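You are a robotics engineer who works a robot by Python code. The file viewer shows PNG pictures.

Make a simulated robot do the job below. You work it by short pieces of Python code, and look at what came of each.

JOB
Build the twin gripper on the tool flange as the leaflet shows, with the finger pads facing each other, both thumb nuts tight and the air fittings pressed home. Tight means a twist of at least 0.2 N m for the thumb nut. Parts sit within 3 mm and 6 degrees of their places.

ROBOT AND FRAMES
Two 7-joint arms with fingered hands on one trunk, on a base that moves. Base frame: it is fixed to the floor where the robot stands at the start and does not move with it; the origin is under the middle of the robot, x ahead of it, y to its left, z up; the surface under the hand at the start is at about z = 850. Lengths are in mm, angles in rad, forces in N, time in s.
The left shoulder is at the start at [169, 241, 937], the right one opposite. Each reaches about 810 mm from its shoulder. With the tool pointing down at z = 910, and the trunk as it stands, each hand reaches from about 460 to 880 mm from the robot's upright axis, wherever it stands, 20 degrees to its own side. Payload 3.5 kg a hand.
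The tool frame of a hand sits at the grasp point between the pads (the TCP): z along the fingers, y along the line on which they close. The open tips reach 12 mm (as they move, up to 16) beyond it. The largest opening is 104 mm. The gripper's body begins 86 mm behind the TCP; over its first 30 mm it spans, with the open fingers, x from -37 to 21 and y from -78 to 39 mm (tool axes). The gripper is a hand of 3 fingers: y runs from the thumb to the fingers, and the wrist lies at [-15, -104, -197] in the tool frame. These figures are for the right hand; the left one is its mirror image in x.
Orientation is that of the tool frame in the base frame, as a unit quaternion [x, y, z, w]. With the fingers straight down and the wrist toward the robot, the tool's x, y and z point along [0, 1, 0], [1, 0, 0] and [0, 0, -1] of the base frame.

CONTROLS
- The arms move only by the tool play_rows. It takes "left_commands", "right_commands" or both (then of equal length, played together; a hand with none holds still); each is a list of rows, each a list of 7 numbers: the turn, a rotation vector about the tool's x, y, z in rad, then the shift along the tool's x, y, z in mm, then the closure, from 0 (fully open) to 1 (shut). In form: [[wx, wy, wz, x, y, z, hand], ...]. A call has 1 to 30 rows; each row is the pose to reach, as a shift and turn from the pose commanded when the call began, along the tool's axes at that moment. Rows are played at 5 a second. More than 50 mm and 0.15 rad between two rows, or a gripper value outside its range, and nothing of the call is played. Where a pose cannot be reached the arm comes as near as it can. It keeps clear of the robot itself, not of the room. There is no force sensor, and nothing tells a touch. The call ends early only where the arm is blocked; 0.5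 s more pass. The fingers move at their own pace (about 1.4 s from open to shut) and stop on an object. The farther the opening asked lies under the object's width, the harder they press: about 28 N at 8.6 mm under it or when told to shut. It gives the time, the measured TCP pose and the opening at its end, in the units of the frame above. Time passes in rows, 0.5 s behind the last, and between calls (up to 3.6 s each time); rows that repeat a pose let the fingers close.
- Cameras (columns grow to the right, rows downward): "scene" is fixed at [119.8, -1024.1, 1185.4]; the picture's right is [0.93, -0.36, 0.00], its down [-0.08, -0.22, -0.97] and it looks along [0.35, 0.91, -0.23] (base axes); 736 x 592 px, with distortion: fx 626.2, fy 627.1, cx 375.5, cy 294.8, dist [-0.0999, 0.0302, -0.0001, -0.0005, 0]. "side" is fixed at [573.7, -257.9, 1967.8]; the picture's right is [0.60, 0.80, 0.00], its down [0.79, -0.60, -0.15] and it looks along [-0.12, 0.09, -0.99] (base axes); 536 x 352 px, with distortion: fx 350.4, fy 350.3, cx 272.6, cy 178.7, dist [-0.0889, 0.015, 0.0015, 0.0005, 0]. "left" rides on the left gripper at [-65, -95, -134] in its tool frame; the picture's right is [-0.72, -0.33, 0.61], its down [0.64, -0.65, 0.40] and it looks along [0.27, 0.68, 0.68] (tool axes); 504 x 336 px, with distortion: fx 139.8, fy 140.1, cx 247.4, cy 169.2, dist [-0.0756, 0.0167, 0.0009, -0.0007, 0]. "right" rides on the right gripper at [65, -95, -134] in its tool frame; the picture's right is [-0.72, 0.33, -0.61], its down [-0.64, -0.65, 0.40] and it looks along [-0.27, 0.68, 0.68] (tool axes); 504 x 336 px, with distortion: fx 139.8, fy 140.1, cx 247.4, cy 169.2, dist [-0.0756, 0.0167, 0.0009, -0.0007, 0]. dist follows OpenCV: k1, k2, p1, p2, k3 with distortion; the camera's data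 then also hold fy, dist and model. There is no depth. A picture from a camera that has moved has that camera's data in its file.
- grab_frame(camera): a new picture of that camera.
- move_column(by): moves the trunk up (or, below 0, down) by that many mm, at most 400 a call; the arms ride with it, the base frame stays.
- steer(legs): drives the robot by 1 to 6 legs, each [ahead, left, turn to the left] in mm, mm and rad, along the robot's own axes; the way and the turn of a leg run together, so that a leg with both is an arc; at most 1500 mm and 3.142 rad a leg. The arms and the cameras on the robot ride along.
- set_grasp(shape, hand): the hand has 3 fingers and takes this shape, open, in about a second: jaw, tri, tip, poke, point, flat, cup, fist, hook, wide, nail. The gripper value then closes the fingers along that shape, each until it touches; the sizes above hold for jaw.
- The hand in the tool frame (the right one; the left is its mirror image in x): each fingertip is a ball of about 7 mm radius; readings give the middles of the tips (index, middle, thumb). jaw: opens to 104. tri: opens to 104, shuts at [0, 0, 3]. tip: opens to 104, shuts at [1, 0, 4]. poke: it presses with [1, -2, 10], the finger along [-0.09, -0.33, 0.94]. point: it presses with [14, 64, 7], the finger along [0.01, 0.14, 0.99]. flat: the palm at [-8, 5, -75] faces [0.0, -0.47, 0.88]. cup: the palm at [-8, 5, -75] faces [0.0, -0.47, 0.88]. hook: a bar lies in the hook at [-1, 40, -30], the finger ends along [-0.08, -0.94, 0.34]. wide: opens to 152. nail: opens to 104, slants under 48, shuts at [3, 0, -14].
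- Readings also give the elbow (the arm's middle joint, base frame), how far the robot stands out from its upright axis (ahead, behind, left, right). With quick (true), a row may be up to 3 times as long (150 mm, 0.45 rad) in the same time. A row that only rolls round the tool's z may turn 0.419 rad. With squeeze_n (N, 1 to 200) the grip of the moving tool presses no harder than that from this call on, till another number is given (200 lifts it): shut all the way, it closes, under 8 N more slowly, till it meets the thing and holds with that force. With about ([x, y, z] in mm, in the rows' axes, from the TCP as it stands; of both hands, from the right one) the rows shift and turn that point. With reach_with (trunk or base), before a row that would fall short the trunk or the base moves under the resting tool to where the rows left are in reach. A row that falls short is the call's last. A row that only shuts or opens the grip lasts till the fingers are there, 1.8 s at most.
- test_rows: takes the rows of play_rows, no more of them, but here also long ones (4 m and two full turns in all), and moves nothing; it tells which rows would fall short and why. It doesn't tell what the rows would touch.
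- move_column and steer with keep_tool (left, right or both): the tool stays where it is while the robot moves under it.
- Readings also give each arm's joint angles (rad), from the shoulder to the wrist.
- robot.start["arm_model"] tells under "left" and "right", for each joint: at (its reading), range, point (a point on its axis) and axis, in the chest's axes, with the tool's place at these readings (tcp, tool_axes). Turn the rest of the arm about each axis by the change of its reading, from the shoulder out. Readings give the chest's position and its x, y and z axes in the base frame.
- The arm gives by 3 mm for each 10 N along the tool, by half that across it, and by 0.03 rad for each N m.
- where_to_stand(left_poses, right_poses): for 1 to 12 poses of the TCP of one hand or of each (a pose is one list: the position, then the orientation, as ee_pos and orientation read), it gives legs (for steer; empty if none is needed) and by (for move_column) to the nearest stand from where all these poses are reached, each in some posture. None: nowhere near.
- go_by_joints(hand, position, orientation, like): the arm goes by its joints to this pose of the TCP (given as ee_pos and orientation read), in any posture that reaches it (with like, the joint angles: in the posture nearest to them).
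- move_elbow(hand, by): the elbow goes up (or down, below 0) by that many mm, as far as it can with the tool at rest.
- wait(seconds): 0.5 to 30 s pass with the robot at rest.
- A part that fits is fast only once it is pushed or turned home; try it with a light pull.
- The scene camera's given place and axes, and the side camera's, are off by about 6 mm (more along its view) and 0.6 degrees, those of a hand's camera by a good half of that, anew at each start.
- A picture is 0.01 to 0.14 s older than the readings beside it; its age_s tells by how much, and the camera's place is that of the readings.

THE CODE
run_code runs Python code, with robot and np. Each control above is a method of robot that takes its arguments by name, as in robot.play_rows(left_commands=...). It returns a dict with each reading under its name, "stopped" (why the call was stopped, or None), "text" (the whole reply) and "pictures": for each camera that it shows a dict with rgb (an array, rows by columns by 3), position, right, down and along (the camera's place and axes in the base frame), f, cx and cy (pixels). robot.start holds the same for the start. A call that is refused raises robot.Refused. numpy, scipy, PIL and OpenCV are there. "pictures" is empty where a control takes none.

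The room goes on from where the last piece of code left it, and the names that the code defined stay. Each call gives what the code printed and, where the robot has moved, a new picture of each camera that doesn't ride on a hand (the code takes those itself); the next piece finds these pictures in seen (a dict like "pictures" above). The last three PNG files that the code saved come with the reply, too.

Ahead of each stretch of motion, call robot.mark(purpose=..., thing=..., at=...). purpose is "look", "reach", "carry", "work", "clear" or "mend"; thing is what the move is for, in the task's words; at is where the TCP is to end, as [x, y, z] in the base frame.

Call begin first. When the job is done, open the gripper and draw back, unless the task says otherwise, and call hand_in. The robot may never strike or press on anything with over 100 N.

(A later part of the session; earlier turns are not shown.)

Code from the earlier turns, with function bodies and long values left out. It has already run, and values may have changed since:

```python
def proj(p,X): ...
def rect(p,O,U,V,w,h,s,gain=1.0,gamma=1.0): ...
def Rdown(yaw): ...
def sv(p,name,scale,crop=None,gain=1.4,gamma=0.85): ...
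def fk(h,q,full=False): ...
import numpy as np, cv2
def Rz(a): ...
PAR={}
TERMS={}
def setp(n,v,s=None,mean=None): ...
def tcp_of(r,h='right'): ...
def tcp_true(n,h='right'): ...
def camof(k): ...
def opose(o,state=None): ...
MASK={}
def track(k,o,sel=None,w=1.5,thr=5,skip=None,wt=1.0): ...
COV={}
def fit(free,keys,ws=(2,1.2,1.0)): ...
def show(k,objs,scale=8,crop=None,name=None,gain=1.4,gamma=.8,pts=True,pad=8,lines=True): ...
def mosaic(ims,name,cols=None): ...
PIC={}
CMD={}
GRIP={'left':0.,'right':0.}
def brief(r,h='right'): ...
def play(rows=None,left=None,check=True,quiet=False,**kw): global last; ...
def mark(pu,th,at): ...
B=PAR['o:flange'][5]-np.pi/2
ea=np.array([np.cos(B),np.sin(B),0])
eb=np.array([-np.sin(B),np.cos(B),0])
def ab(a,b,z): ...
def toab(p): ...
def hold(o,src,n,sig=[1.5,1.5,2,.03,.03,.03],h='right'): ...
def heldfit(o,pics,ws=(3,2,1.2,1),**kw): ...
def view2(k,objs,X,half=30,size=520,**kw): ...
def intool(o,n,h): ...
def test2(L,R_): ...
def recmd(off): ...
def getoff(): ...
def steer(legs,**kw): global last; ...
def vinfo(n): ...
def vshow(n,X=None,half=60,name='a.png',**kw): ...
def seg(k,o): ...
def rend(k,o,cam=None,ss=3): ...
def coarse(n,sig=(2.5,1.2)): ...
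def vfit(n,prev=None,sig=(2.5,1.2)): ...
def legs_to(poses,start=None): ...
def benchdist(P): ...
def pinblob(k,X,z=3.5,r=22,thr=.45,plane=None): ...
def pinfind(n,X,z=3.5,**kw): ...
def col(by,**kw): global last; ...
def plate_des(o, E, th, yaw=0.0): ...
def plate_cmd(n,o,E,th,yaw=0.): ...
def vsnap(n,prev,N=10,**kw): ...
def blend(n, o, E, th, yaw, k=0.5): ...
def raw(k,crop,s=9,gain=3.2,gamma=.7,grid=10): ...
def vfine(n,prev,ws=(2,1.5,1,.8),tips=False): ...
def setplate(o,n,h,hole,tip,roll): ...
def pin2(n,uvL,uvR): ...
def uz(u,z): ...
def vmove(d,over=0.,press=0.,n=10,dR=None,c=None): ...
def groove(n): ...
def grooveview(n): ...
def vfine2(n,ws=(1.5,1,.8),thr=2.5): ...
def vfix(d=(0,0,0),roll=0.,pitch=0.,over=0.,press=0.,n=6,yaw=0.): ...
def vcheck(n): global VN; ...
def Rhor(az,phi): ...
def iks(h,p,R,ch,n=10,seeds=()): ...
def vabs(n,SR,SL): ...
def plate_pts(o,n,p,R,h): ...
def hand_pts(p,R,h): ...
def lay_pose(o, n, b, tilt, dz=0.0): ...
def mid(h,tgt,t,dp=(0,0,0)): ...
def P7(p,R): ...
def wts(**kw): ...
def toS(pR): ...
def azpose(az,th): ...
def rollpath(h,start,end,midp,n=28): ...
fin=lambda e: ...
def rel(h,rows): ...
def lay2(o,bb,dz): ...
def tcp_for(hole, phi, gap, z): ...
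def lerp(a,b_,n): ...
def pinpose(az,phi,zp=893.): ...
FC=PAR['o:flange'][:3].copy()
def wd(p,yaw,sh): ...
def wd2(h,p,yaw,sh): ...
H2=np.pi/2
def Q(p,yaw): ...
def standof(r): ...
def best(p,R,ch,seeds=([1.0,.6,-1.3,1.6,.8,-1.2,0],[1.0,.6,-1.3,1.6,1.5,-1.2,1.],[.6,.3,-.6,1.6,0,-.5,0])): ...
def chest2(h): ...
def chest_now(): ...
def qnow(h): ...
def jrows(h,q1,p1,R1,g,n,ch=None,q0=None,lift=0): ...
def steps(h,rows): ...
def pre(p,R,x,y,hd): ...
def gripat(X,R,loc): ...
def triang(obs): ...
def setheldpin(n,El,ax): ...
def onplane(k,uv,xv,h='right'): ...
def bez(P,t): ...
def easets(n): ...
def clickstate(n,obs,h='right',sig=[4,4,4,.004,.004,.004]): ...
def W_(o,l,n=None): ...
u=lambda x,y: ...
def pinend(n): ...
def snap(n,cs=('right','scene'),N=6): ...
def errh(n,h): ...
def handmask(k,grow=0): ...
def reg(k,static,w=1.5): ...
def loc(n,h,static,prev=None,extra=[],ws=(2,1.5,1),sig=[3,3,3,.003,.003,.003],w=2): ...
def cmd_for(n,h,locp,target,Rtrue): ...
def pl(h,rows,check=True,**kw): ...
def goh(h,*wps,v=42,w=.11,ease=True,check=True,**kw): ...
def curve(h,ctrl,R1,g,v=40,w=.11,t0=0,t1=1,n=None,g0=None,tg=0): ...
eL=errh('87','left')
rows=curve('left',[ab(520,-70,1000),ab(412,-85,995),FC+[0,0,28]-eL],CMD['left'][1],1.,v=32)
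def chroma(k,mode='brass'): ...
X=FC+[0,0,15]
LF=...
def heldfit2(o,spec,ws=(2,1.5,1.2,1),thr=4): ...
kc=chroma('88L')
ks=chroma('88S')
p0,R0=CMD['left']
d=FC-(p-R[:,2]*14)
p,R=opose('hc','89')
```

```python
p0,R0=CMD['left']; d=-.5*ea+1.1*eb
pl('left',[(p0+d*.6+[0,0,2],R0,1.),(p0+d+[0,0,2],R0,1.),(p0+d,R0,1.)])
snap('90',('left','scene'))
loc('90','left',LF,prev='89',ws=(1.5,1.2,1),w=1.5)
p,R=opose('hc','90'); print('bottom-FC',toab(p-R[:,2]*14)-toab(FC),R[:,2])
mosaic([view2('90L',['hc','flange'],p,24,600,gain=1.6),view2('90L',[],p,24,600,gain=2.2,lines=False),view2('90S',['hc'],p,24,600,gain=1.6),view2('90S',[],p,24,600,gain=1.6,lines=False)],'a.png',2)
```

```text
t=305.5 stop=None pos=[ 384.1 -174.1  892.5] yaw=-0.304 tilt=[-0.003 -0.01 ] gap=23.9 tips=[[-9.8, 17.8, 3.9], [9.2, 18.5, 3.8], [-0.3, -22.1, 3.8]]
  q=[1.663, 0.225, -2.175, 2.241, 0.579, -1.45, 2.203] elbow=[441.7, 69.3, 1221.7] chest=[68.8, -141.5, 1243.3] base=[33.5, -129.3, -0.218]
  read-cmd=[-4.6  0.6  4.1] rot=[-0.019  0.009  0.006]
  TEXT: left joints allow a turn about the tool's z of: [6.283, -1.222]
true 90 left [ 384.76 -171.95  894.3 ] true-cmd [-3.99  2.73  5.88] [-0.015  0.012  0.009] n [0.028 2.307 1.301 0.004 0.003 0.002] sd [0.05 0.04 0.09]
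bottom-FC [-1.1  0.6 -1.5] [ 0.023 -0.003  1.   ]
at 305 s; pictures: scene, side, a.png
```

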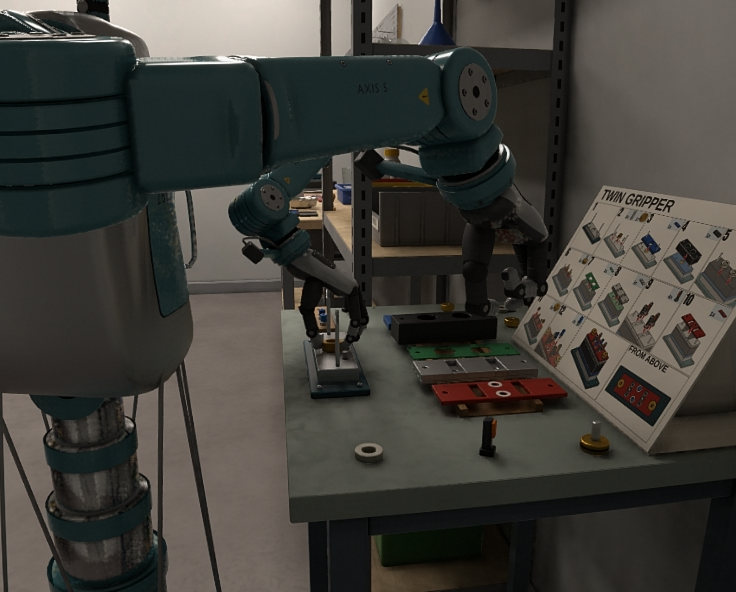

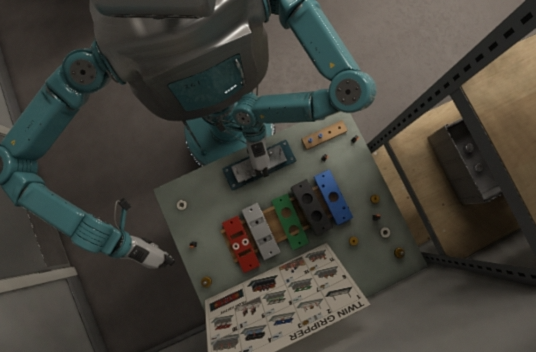

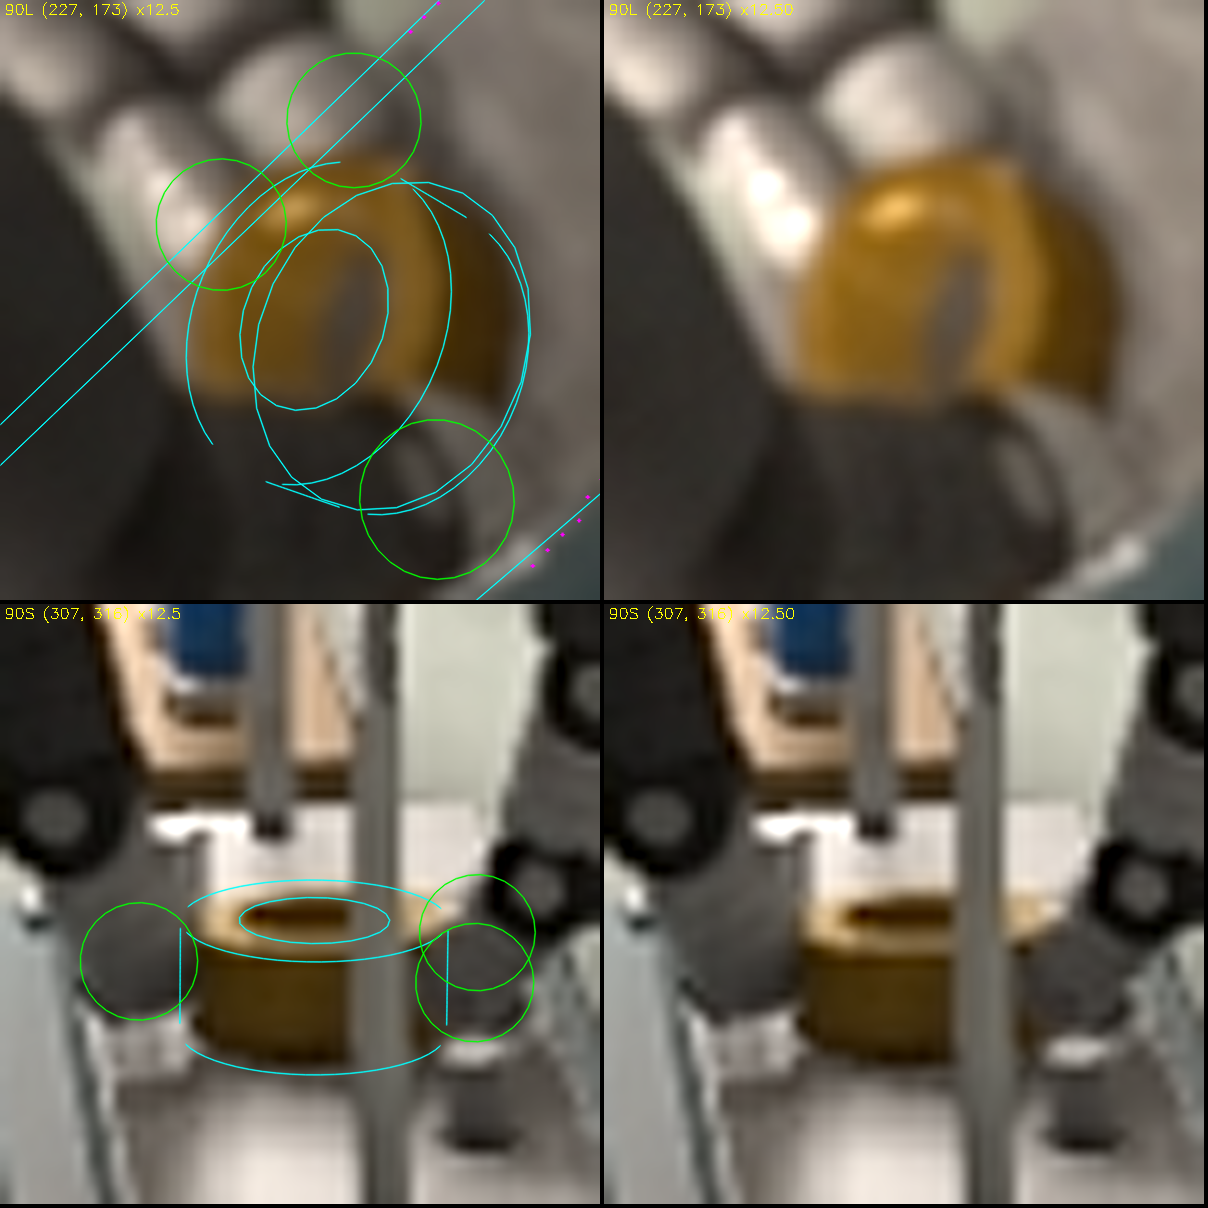

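```python
p0,R0=CMD['left']; p1=p0+.6*ea-.3*eb+[0,0,-1.6]
pl('left',[(p1,R0,1.)])
mark('clear','brass centring ring',FC+[0,0,45])
pl('left',[(p1,R0,.55),(p1+[0,0,10],R0,.55),(p1+[0,0,30],R0,.55)],check=False)
snap('91',('left','scene'))
loc('91','left',LF,prev='90',ws=(1.5,1.2,1),w=1.5)
setp('o:cring',np.r_[FC+[0,0,10],0,0,0],[1.5,1.5,3,.05,.05,1e-4])
heldfit2('cring',{chroma('91L'):'otf|os|obn',chroma('91S'):'otf|os','91S':'in|otn','91L':'in|otn'}); print(toab(PAR['o:cring'][:3])-toab(FC))
p=PAR['o:cring'][:3]
mosaic([view2('91L',['cring','flange'],p,24,600,gain=1.6),view2('91L',[],p,24,600,gain=1.6,lines=False),view2('91S',['cring','flange'],p,24,600,gain=1.6),view2('91S',[],p,24,600,gain=1.6,lines=False)],'a.png',2)
```

```text
t=305.9 stop=None pos=[ 384.3 -174.4  892.3] yaw=-0.304 tilt=[-0.003 -0.01 ] gap=24.3 tips=[[-8.6, 16.2, 4.0], [9.0, 18.1, 3.9], [-0.8, -21.8, 2.5]]
  q=[1.662, 0.225, -2.175, 2.239, 0.579, -1.449, 2.201] elbow=[441.8, 71.7, 1224.5] chest=[68.6, -141.5, 1243.4] base=[33.5, -129.3, -0.218]
  read-cmd=[-5.   0.7  5.5] rot=[-0.019  0.009  0.006]
  TEXT: left joints allow a turn about the tool's z of: [6.283, -1.222]
t=308.1 stop=None pos=[ 385.7 -172.   920.4] yaw=-0.304 tilt=[-0.004 -0.008] gap=48.3 tips=[[-9.0, 30.6, 3.7], [9.1, 31.2, 4.4], [0.0, -32.4, 2.9]]
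  q=[1.716, 0.251, -2.114, 2.29, 0.653, -1.47, 2.169] elbow=[442.1, 74.8, 1239.6] chest=[69.0, -141.6, 1243.3] base=[33.5, -129.3, -0.218]
  read-cmd=[-3.6  3.1  3.6] rot=[-0.018  0.011  0.006]
  TEXT: left joints allow a turn about the tool's z of: [6.283, -1.222]
true 91 left [ 386.21 -171.91  921.52] true-cmd [-3.06  3.19  4.69] [-0.015  0.012  0.009] n [0.065 0.873 1.229 0.003 0.002 0.002] sd [0.06 0.05 0.12]
cring [ 384.856 -170.142  892.216   -0.      -0.004    0.   ] [0.142 0.163 0.133 0.009 0.01  0.   ]
[-0.1  0.5 10. ]
at 308 s; pictures: scene, side, a.png
```

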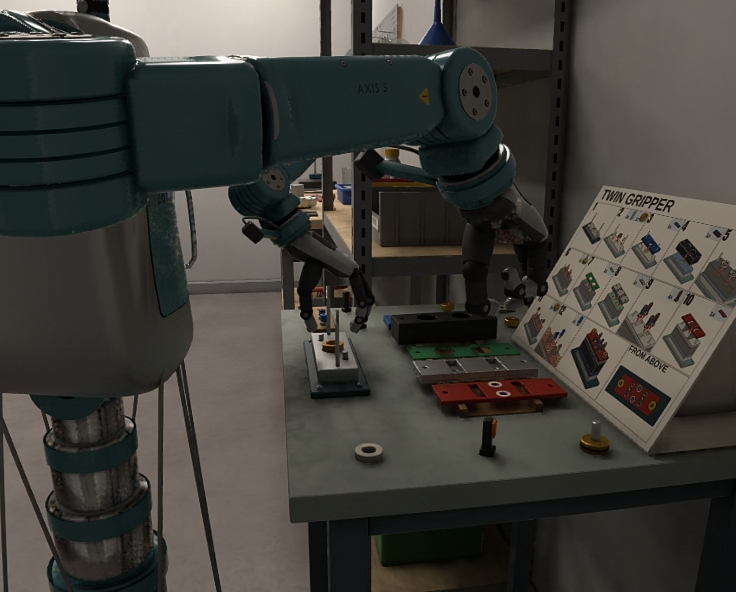

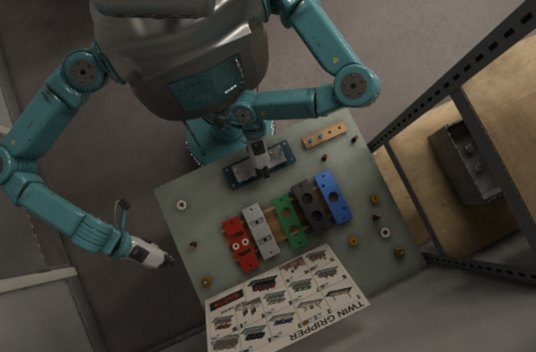

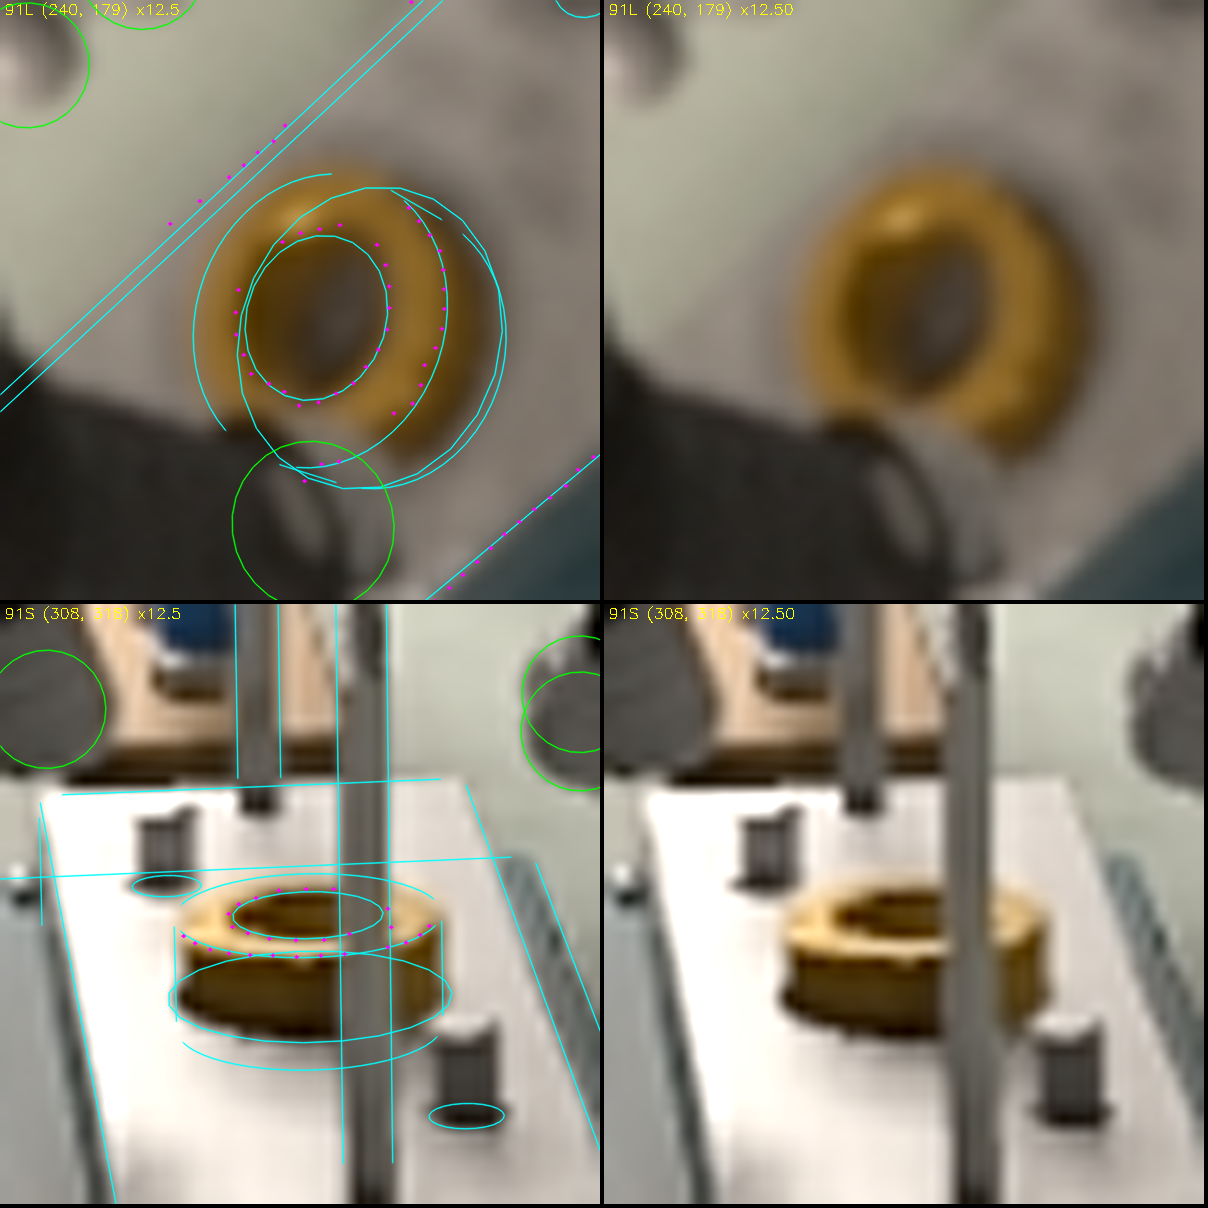

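```python
BL=PAR['o:blue'].copy(); print(BL,toab(BL[:3]),PAR['o:black'])
mark('reach','blue plate',BL[:3]-[0,0,4])
last=robot.set_grasp(shape='jaw',hand='left'); GRIP['left']=0
p0,R0=CMD['left']
pl('left',curve('left',[p0+[0,0,50],p0+ab(25,0,70)],R0,.40,v=22),squeeze_n=200)
snap('92',('left','scene'))
setp('n:92:left',PAR['n:91:left'],[3,3,3,.003,.003,.003])
tp,tR=tcp_true('92','left')
def profile(k,h,s=7,x=0):
    tp,tR=tcp_true(PIC[k]['state'],h); im=rect(camof(k),tp+tR@[x,-80,-100],tR[:,1],tR[:,2],160,120,s,2.2,.7).copy()
    for y in range(-80,80,10):
        for z in range(-100,20,10): cv2.drawMarker(im,(int((y+80)*s),int((z+100)*s)),(255,255,0) if y and z else (255,0,0),cv2.MARKER_CROSS,5,1)
        cv2.putText(im,str(y),(int((y+80)*s)-10,14),0,.45,(255,255,0),1)
    for z in range(-90,20,10): cv2.putText(im,str(z),(2,int((z+100)*s)+4),0,.45,(255,255,0),1)
    return im
mosaic([profile('92S','left'),profile('91S','left',5)],'a.png')
```

```text
[610.552 -47.544 876.07    0.      0.     -0.214] [606.7  83.5 876.1] [ 593.989 -124.656  900.1      0.       0.      -0.165]
t=311.1 stop=None pos=[ 411.1 -178.1  988.1] yaw=-0.304 tilt=[-0.004 -0.008] gap=62.7 tips=[[-5.9, 38.0, 3.5], [11.6, 38.3, 4.8], [0.2, -39.5, 3.0]]
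  q=[1.892, 0.326, -1.979, 2.306, 0.88, -1.419, 2.035] elbow=[435.5, 97.8, 1293.1] chest=[69.1, -141.8, 1243.2] base=[33.5, -129.3, -0.218]
  read-cmd=[-2.6  2.3  1.3] rot=[-0.018  0.011  0.006]
  TEXT: left joints allow a turn about the tool's z of: [1.222, -1.222]
at 311 s; pictures: scene, side, a.png
```

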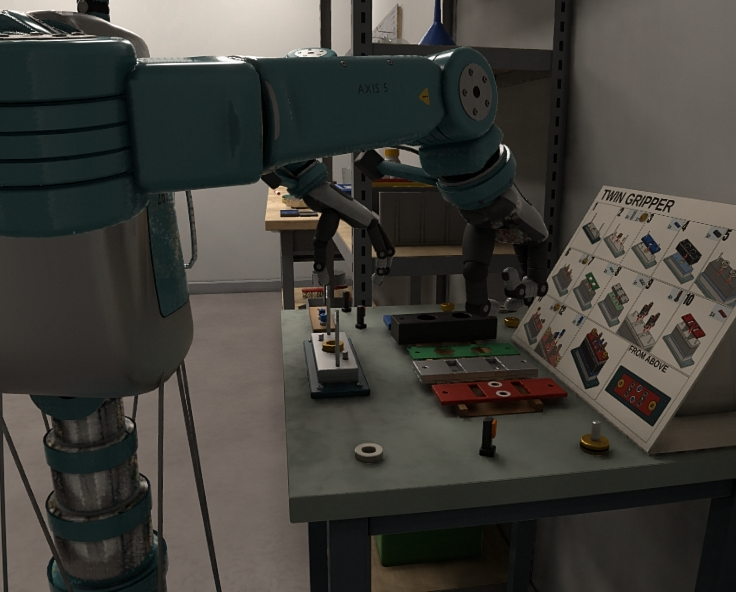

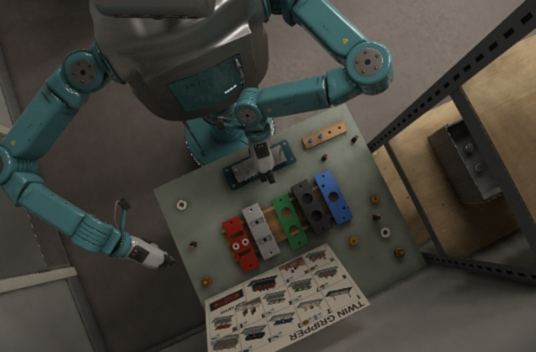

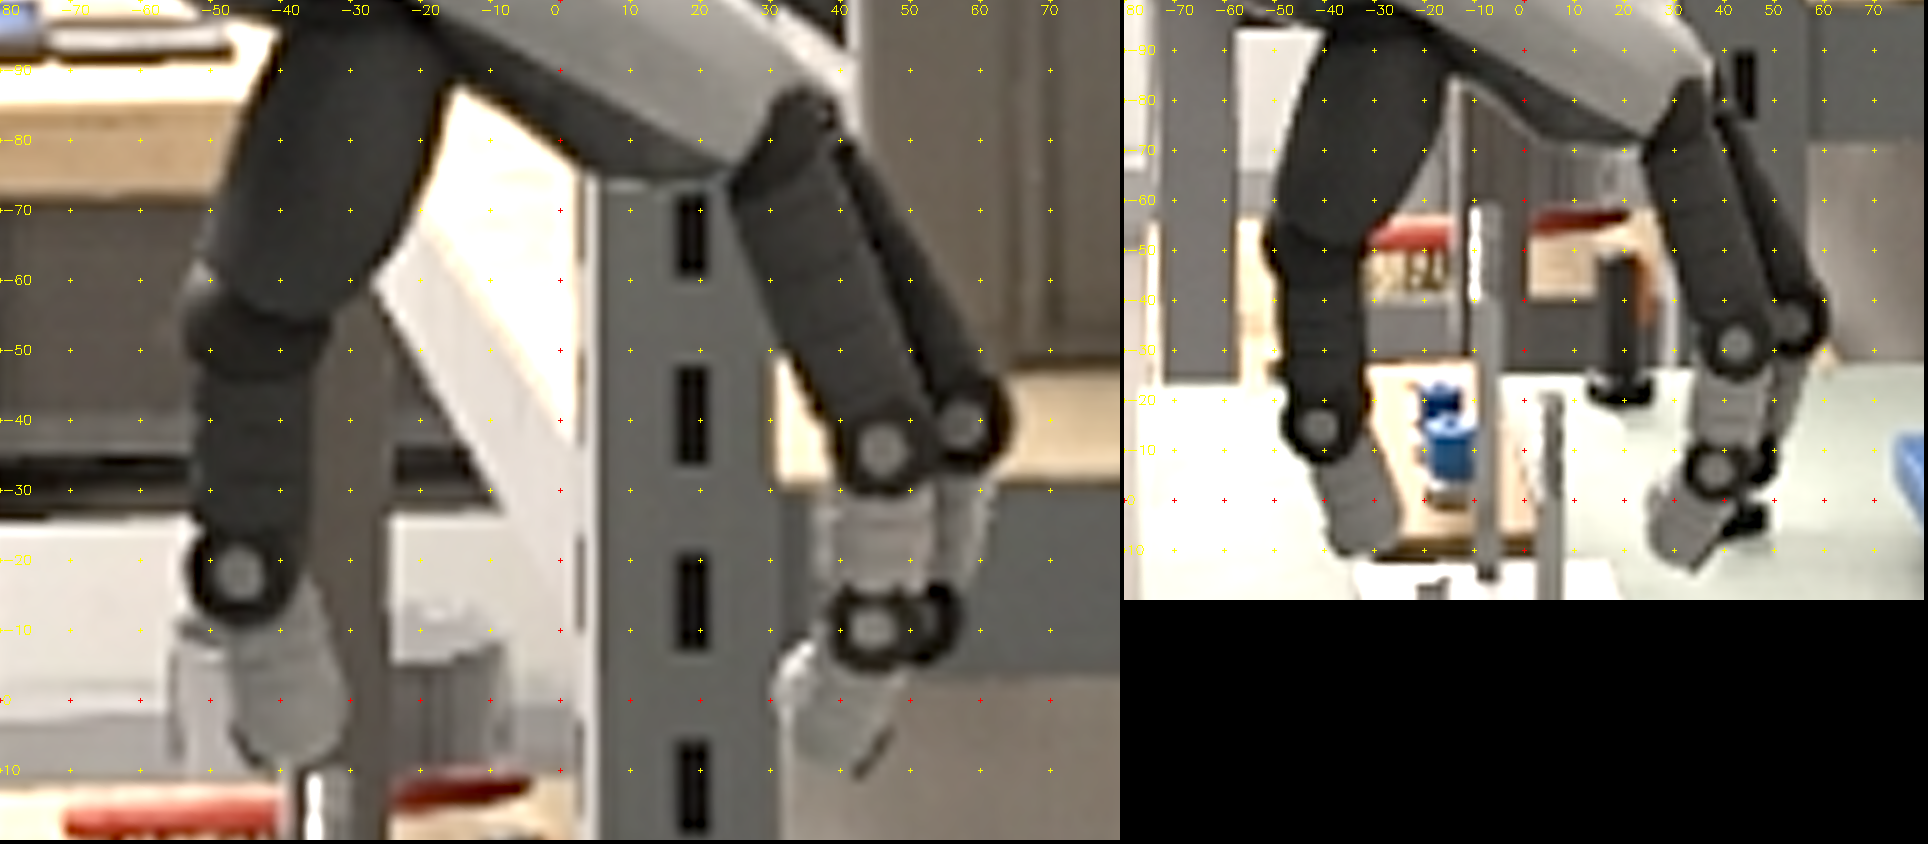

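```python
BK=PAR['o:black'].copy()
mark('reach','black block',BK[:3]-[0,0,11])
steer([[0,0,.16]])
last=robot.set_grasp(shape='tri',hand='right'); GRIP['right']=0
Rk=Rdown(BK[5]+H2)
R_=curve('right',[ab(600,-150,1010),BK[:3]+[-3,0,45]],Rk,.30,v=36); L=curve('left',[ab(470,150,1005)],Rdown(-.9),.36,n=len(R_))
print(steps('left',L),steps('right',R_),test2(L+[L[-1]],R_+[(BK[:3]-[0,0,11],Rk,.3)]))
ch=chest_now(); print(iks('right',BK[:3]-[0,0,11],Rk,ch,0,[qnow('right')]),iks('left',BL[:3]-[0,0,4],Rdown(B-H2),ch,0,[qnow('left')]))
```

```text
t=312.3 stop=None pos=[ 501.1 -468.9 1018.5] yaw=0.465 tilt=[ 0.007 -0.011] gap=14.6 tips=[[3.2, 15.0, -12.9], [-9.3, -3.6, -47.2], [3.4, -14.8, -15.3]]
  q=[1.101, 1.25, -0.983, 1.967, 1.319, -1.038, 0.161] elbow=[169.4, -657.8, 1191.3] chest=[69.3, -135.7, 1242.3] base=[31.7, -134.4, -0.055]
  read-cmd=[ 0.2  1.4 -1.7] rot=[-0.012 -0.005  0.001]
t=312.3 stop=None pos=[ 413.7 -116.9  988.7] yaw=-0.144 tilt=[-0.003 -0.008] gap=62.7 tips=[[-5.9, 38.0, 3.5], [11.6, 38.3, 4.8], [0.2, -39.5, 3.0]]
  q=[1.89, 0.326, -1.979, 2.307, 0.878, -1.419, 2.037] elbow=[394.0, 158.4, 1293.8] chest=[69.3, -135.7, 1242.3] base=[31.7, -134.4, -0.055]
  read-cmd=[-2.9  1.9  1.3] rot=[-0.019  0.007  0.006]
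[537.0, 240.0, 384.0, 591.0]
(np.float64(16.563794925402565), np.float64(0.06812757048341406)) (np.float64(33.353780379057255), np.float64(0.08561936168164148)) True
[(np.float64(0.43), array([ 1.21,  0.03, -1.15,  0.79,  1.47, -1.08, -0.92]), array([ 353., -374., 1118.]), 2)] [(np.float64(0.52), array([ 1.36,  0.22, -1.53,  0.55, -1.03,  1.24,  1.54]), array([ 390.,  127., 1149.]), 4)]
at 314 s; pictures: scene, side
```

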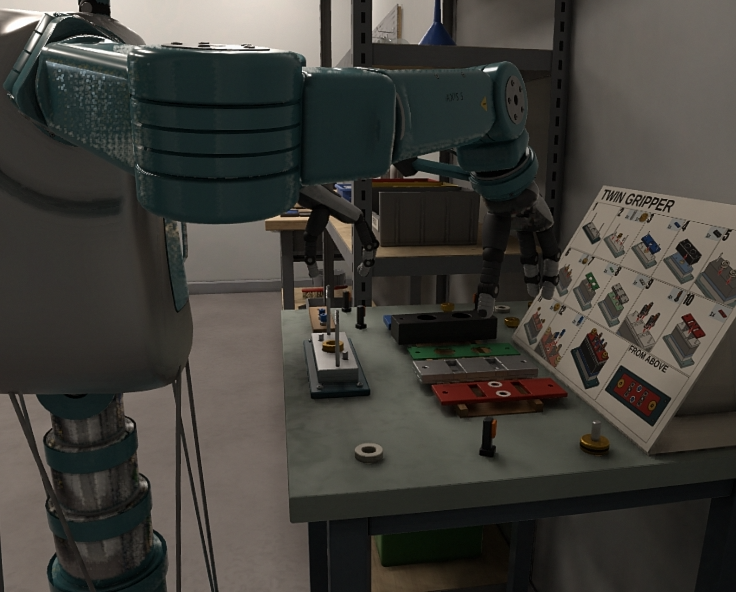

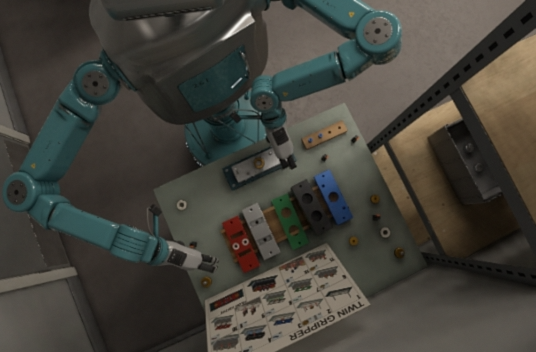

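```python
R_=curve('right',[ab(600,-120,1010),BK[:3]+[-3,0,26]],Rk,.30,v=36); L=curve('left',[ab(470,150,1005)],Rdown(-.9),.36,n=len(R_))
play(R_,left=L,check=False); brief(last,'left')
snap('93',('right','left','scene'))
RK={'black':{'sel':'t|c|h'},'blue':{'sel':'t|c|h|d'},'green':{'sel':'t|c|h'},'grey':{'sel':'t|h'},'flange':{'sel':'t|Bt'}}
setp('n:93:right',[0,0,0,0,0,0],[3,3,3,.003,.003,.003])
im0=show('93R',list(RK),2.6,crop=(60,20,400,336))
loc('93','right',RK,ws=(2.5,1.5,1),w=2.5)
mosaic([im0,show('93R',list(RK),2.6,crop=(60,20,400,336))],'a.png')
```

```text
t=319.2 stop=None pos=[ 592.3 -123.1  920.5] yaw=1.407 tilt=[ 0.003 -0.008] gap=73.0 tips=[[8.8, 43.2, 4.2], [-8.7, 44.7, 4.7], [0.1, -43.5, 3.2]]
  q=[1.272, 0.077, -1.183, 0.916, 1.482, -1.112, -0.806] elbow=[359.4, -385.2, 1129.1] chest=[70.5, -134.4, 1239.9] base=[31.7, -134.4, -0.055]
  read-cmd=[ 1.3  1.6 -5.6] rot=[-0.008 -0.003  0.001]
  TEXT: left joints allow a turn about the tool's z of: [3.142, -2.618] | right joints allow a turn about the tool's z of: [2.269, -0.175]
t=319.2 stop=None pos=[ 486.2   49.1 1003.8] yaw=-0.889 tilt=[-0.006 -0.024] gap=66.2 tips=[[-5.8, 39.9, 3.9], [10.7, 39.9, 4.6], [0.3, -41.0, 2.2]]
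  q=[2.021, 1.117, -2.124, 2.117, 1.475, -0.635, 0.192] elbow=[269.4, 357.3, 1279.2] chest=[70.5, -134.4, 1239.9] base=[31.7, -134.4, -0.055]
  read-cmd=[-5.   2.5 -1.2] rot=[-0.024  0.007  0.011]
  TEXT: left joints allow a turn about the tool's z of: [3.142, -2.618] | right joints allow a turn about the tool's z of: [2.269, -0.175]
true 93 right [ 591.08 -122.38  920.46] true-cmd [ 0.09  2.28 -5.64] [-0.005 -0.004  0.   ] n [-1.132  1.202 -0.115  0.003  0.001  0.   ] sd [0.06 0.06 0.08]
at 319 s; pictures: scene, side, a.png
```

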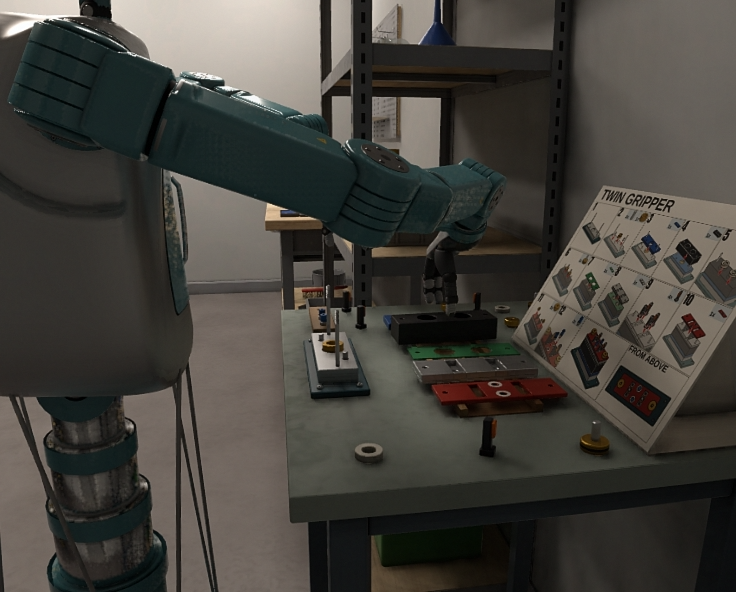

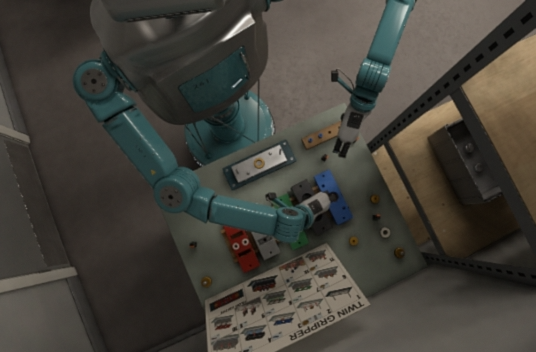

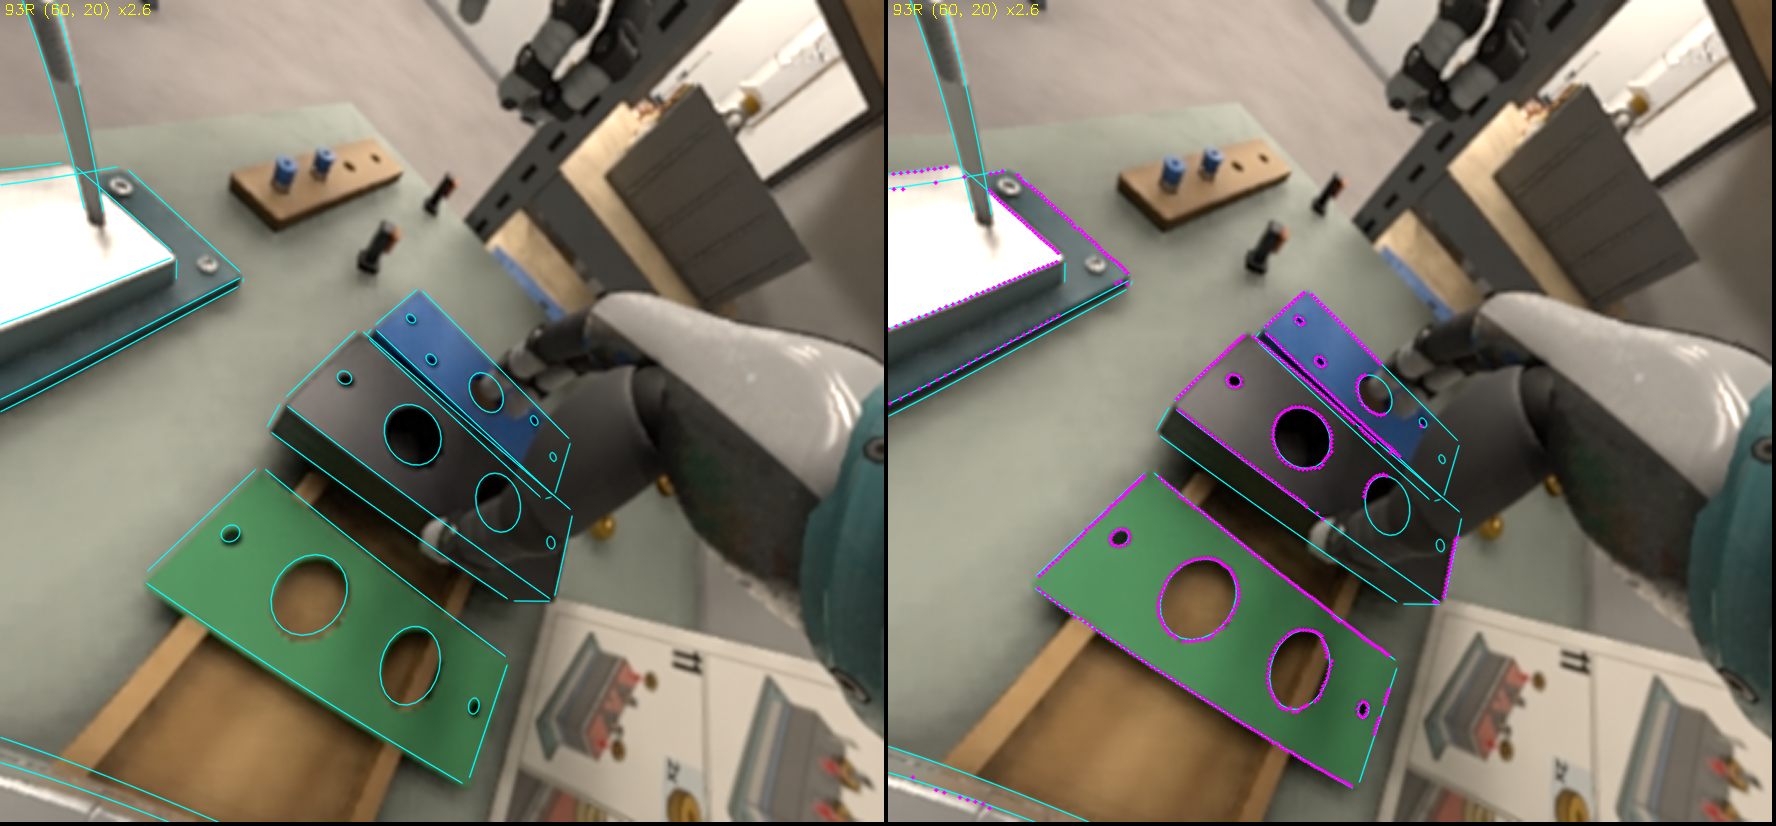

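```python
p1,R1=cmd_for('93','right',[0,0,0],BK[:3]-[0,0,10],Rk)
goh('right',(p1+[0,0,15],R1,.34,12),(p1,R1,.34,8))
pl('right',[(p1,R1,1.)],check=False,squeeze_n=22)
snap('94',('right',),3); loc('94','right',{k:RK[k] for k in('blue','green','flange')},prev='93')
mark('carry','black block',ab(600,-215,935))
pl('right',[(p1+[0,0,z],R1,1.) for z in (5,14,26)],check=False)
snap('95',('right','scene')); loc('95','right',{k:RK[k] for k in('blue','green','flange')},prev='94')
hold('hk','black','94',h='right',sig=[2,2,2,.05,.05,.05]); handmask('95R'); heldfit('hk',['95R','95S'],ws=(2.5,1.5,1),sel='t|c|h|b|v'); print(intool('hk','95','right'))
mosaic([show('95R',['hk'],4,crop=(130,110,330,290)),view2('95S',['hk'],tcp_true('95')[0],(75,50),1000,gain=2)],'a.png')
```

```text
t=320.7 stop=None pos=[ 595.6 -126.7  891.5] yaw=1.407 tilt=[ 0.003 -0.008] gap=68.8 tips=[[8.8, 41.2, 3.5], [-9.8, 42.2, 3.6], [0.1, -42.3, 2.2]]
  q=[1.227, 0.035, -1.175, 0.798, 1.485, -1.072, -0.911] elbow=[352.7, -375.0, 1120.7] chest=[68.7, -135.0, 1243.0] base=[31.8, -134.4, -0.055]
  read-cmd=[ 1.7  0.2 -4.2] rot=[-0.014 -0.007  0.001]
  TEXT: right joints allow a turn about the tool's z of: [2.269, -0.175]
t=322.4 stop=None pos=[ 594.6 -126.3  891.9] yaw=1.405 tilt=[-0.005 -0.008] gap=48.0 tips=[[8.9, 31.7, 4.3], [-8.4, 31.8, 4.0], [-0.1, -33.2, 2.7]]
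  q=[1.229, 0.03, -1.171, 0.784, 1.492, -1.079, -0.92] elbow=[355.0, -374.1, 1122.8] chest=[68.9, -134.8, 1243.0] base=[31.8, -134.4, -0.055]
  read-cmd=[ 0.7  0.6 -3.8] rot=[-0.013  0.001 -0.001]
  TEXT: right joints allow a turn about the tool's z of: [2.269, -0.175]
true 94 right [ 593.74 -124.48  891.01] true-cmd [-0.16  2.46 -4.73] [-0.01  -0.003 -0.001] n [-0.682  1.383 -0.549  0.003 -0.003 -0.001] sd [0.05 0.04 0.09]
t=323.6 stop=None pos=[ 594.6 -125.2  916.9] yaw=1.403 tilt=[-0.005 -0.008] gap=46.6 tips=[[8.9, 31.7, 4.3], [-8.4, 31.8, 4.0], [-0.1, -33.2, 2.7]]
  q=[1.258, 0.058, -1.162, 0.859, 1.484, -1.117, -0.853] elbow=[355.8, -384.6, 1130.3] chest=[70.3, -135.6, 1243.0] base=[31.8, -134.4, -0.055]
  read-cmd=[ 0.7  1.7 -4.8] rot=[-0.013  0.001 -0.003]
  TEXT: right joints allow a turn about the tool's z of: [2.269, -0.175]
true 95 right [ 594.12 -125.48  916.13] true-cmd [ 0.22  1.45 -5.61] [-0.008 -0.002 -0.001] n [-1.151  0.11  -0.354  0.004 -0.001  0.002] sd [0.08 0.06 0.12]
hk [ 0.275 -0.173  9.091  0.004  0.     0.001]
hk [ 0.284  0.52   8.488 -0.002 -0.    -0.001] [0.056 0.073 0.066 0.002 0.001 0.001]
(array([-0.284,  0.52 , -8.488]), array([[-1.   , -0.001,  0.   ],
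       [-0.001,  1.   ,  0.002],
       [-0.   ,  0.002, -1.   ]]))
at 324 s; pictures: scene, side, a.png
```

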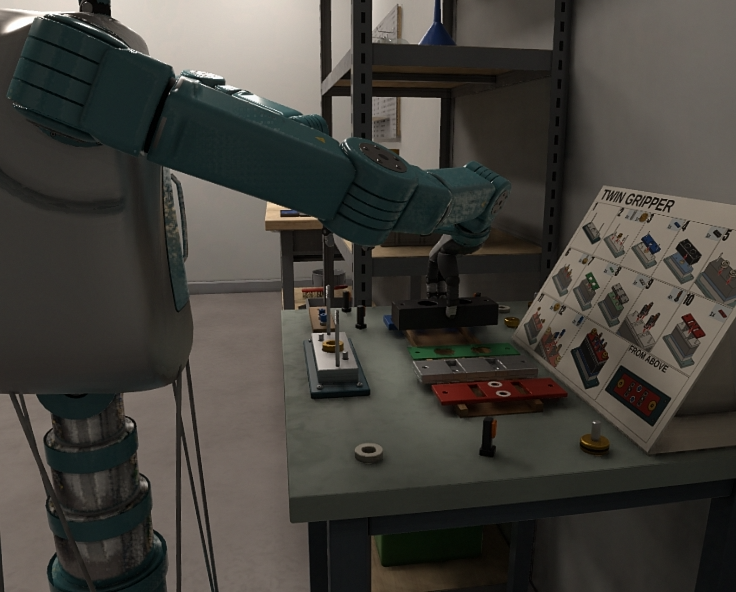

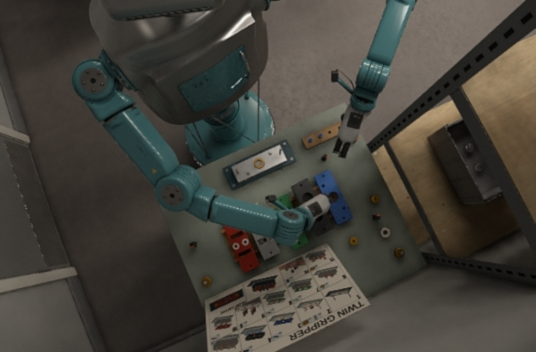

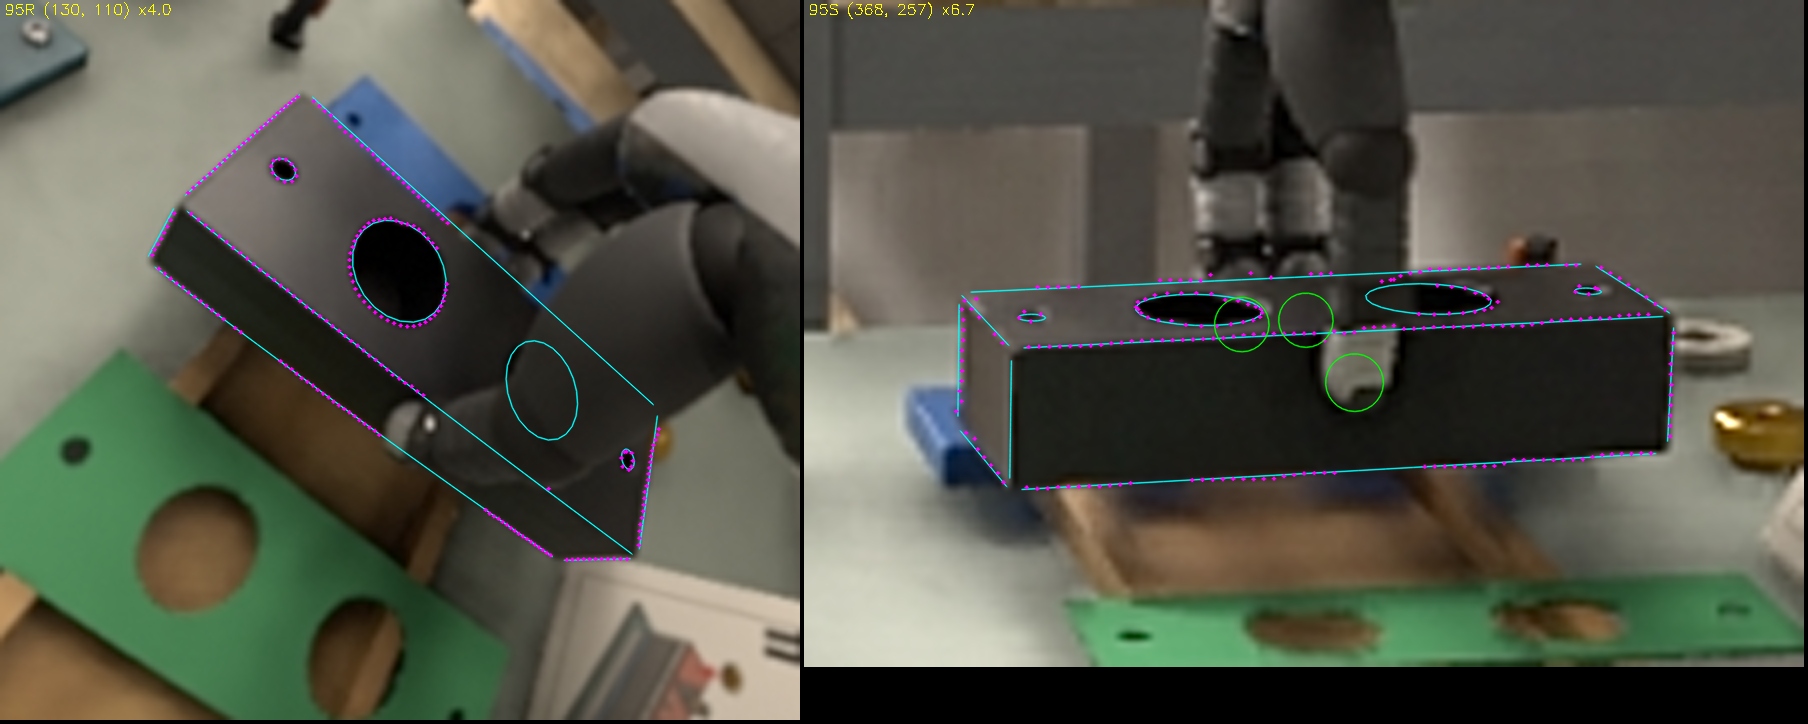

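```python
Rb=Rdown(BL[5]-H2)
L=curve('left',[ab(590,110,985),BL[:3]+[0,0,26]],Rb,.33,n=12); 
R_=curve('right',[ab(595,-215,928)],Rdown(1.2),1.,n=9); R_=R_+[R_[-1]]*3
print(steps('left',L),steps('right',R_),test2(L+[(BL[:3]-[0,0,6],Rb,.33)],R_+R_[-1:]))
mark('reach','blue plate',BL[:3]-[0,0,4])
play(R_,left=L,check=False,squeeze_n=15); brief(last,'left')
snap('96',('right','left','scene'))
LK={'blue':{'sel':'t|c|h|d'},'green':{'sel':'t|c|h'},'flange':{'sel':'t|Bt|s.s'},'holder':{'sel':'t'}}
setp('n:96:left',[0,1,2,0.003,0,0.003],[3,3,3,.003,.003,.003])
im0=show('96L',list(LK),2.6,crop=(140,20,480,336))
loc('96','left',LK,ws=(2.5,1.5,1),w=2.5)
mosaic([im0,show('96L',list(LK),2.6,crop=(140,20,480,336))],'a.png')
```

```text
(np.float64(17.70990216537074), np.float64(0.08042273415263418)) (np.float64(27.22204246728005), np.float64(0.025748140212427915)) True
t=325.6 stop=stopped in row 9 (left hand): the arm was blocked; the commanded pose is now the measured one pos=[ 549.3 -296.   923.3] yaw=1.235 tilt=[ 0.009 -0.008] gap=48.9 tips=[[8.9, 31.7, 4.3], [-8.4, 31.8, 4.0], [0.9, -34.1, 3.2]]
  q=[1.103, 0.641, -1.086, 1.482, 1.482, -1.107, -0.654] elbow=[290.8, -547.7, 1114.8] chest=[69.8, -135.4, 1243.3] base=[31.7, -134.3, -0.055]
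  read-cmd=[13.7 40.7 -4.7] rot=[-0.008 -0.009  0.035]
  TEXT: left joints allow a turn about the tool's z of: [1.222, -0.349] | right joints allow a turn about the tool's z of: [3.665, -1.396] | stopped in row 9 (left hand): the arm was blocked; the commanded pose is now the measured one
Traceback (most recent call last):
  File "code206", line 6, in <module>
    play(R_,left=L,check=False,squeeze_n=15); brief(last,'left')
    ~~~~^^^^^^^^^^^^^^^^^^^^^^^^^^^^^^^^^^^^
  File "code21", line 36, in play
    if last['stopped']: brief(last); raise RuntimeError('stopped: %s'%last['stopped'])
                                     ^^^^^^^^^^^^^^^^^^^^^^^^^^^^^^^^^^^^^^^^^^^^^^^^^
RuntimeError: stopped: stopped in row 9 (left hand): the arm was blocked; the commanded pose is now the measured one
at 326 s; pictures: scene, side
```

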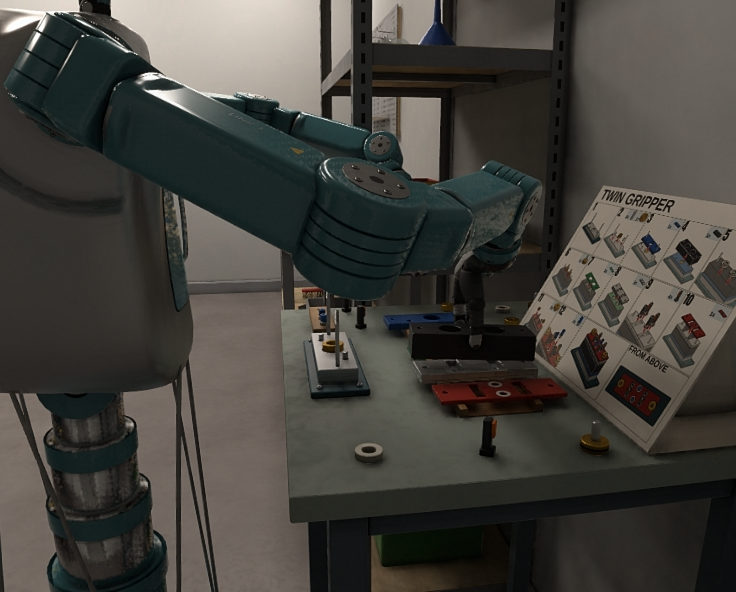

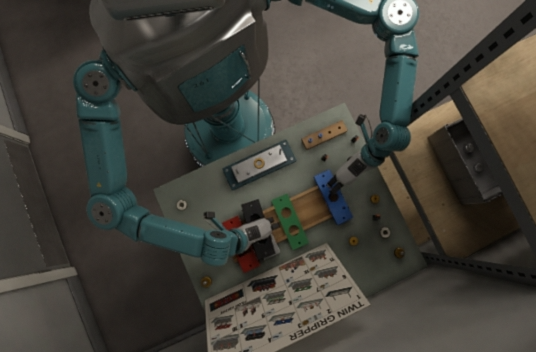

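```python
print(last['text'])
for h in('left','right'): p,R=tcp_of(last,h); CMD[h]=(np.array(p,float),R)
snap('96',('right','left','scene','side'))
ch=chest_now(); p,R,pts,axs=fk('left',qnow('left'),True); pts=pts@ch[1].T+ch[0]
for P_ in pts: print(toab(P_))
print('tcp',toab(CMD['left'][0]),[toab(r[0]) for r in L[6:10]])
im=sv(PIC['96D'],None,6,(320,0,480,200),1.5).copy()
for z in (860,1000,1100,1200,1300):
    for X,c in ((ab(490,275,z),(255,0,0)),(np.array([564,181,z]),(0,255,255))):
        uv=(proj(camof('96D'),X)[0]-[320,0]+.5)*6; cv2.drawMarker(im,tuple(map(int,uv)),c,cv2.MARKER_CROSS,12,2)
mosaic([im,sv(PIC['96S'],None,4,(220,60,460,360),1.8)],'a.png')
mosaic([sv(PIC['96L'],None,1.9,None,1.3),sv(PIC['96R'],None,1.9,None,1.3)],'b.png')
```

```text
time: 325.6
left_ee_pos: [574.2, -10.1, 964.6]
left_orientation: [0.997, 0.081, -0.007, 0.009]
left_finger_gap: 69.5
left_shape: jaw
left_fingertips: [[-5.8, 41.6, 3.7], [11.0, 42.0, 4.3], [-0.4, -42.3, 2.4]]
left_joint angles: [1.649, 0.702, -1.813, 1.408, 2.135, -0.843, -0.911]
left_elbow: [357.4, 262.7, 1229.9]
right_ee_pos: [549.3, -296.0, 923.3]
right_orientation: [0.167, 0.986, -0.003, 0.005]
right_finger_gap: 48.9
right_shape: tri
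right_fingertips: [[8.9, 31.7, 4.3], [-8.4, 31.8, 4.0], [0.9, -34.1, 3.2]]
right_joint angles: [1.103, 0.641, -1.086, 1.482, 1.482, -1.107, -0.654]
right_elbow: [290.8, -547.7, 1114.8]
left joints allow a turn about the tool's z of: [1.222, -0.349]
right joints allow a turn about the tool's z of: [3.665, -1.396]
trunk travel left (down, up): [-338.0, 417.0]
robot x, y, heading: [31.7, -134.3, -0.055]
stands out: [583.0, 240.0, 486.0, 477.0]
chest position: [69.8, -135.4, 1243.3]
chest axes: [[0.9936, -0.0534, -0.0996], [0.0537, 0.9986, -0.0001], [0.0994, -0.0052, 0.995]]
stopped in row 9 (left hand): the arm was blocked; the commanded pose is now the measured one
[  88.9   57.  1241.3]
[  78.2  123.1 1241.3]
[ 137.   191.8 1239.8]
[ 295.3  334.  1229.1]
[ 384.1  313.9 1207.3]
[ 540.9  219.1 1159.4]
[ 552.6  187.3 1116. ]
tcp [563.2 112.3 964.6] [array([569.3, 110.8, 965.2]), array([581.2, 104.4, 953.7]), array([591.2,  98. , 940.6]), array([599.1,  91.9, 926. ])]
at 326 s; pictures: a.png, b.png
```

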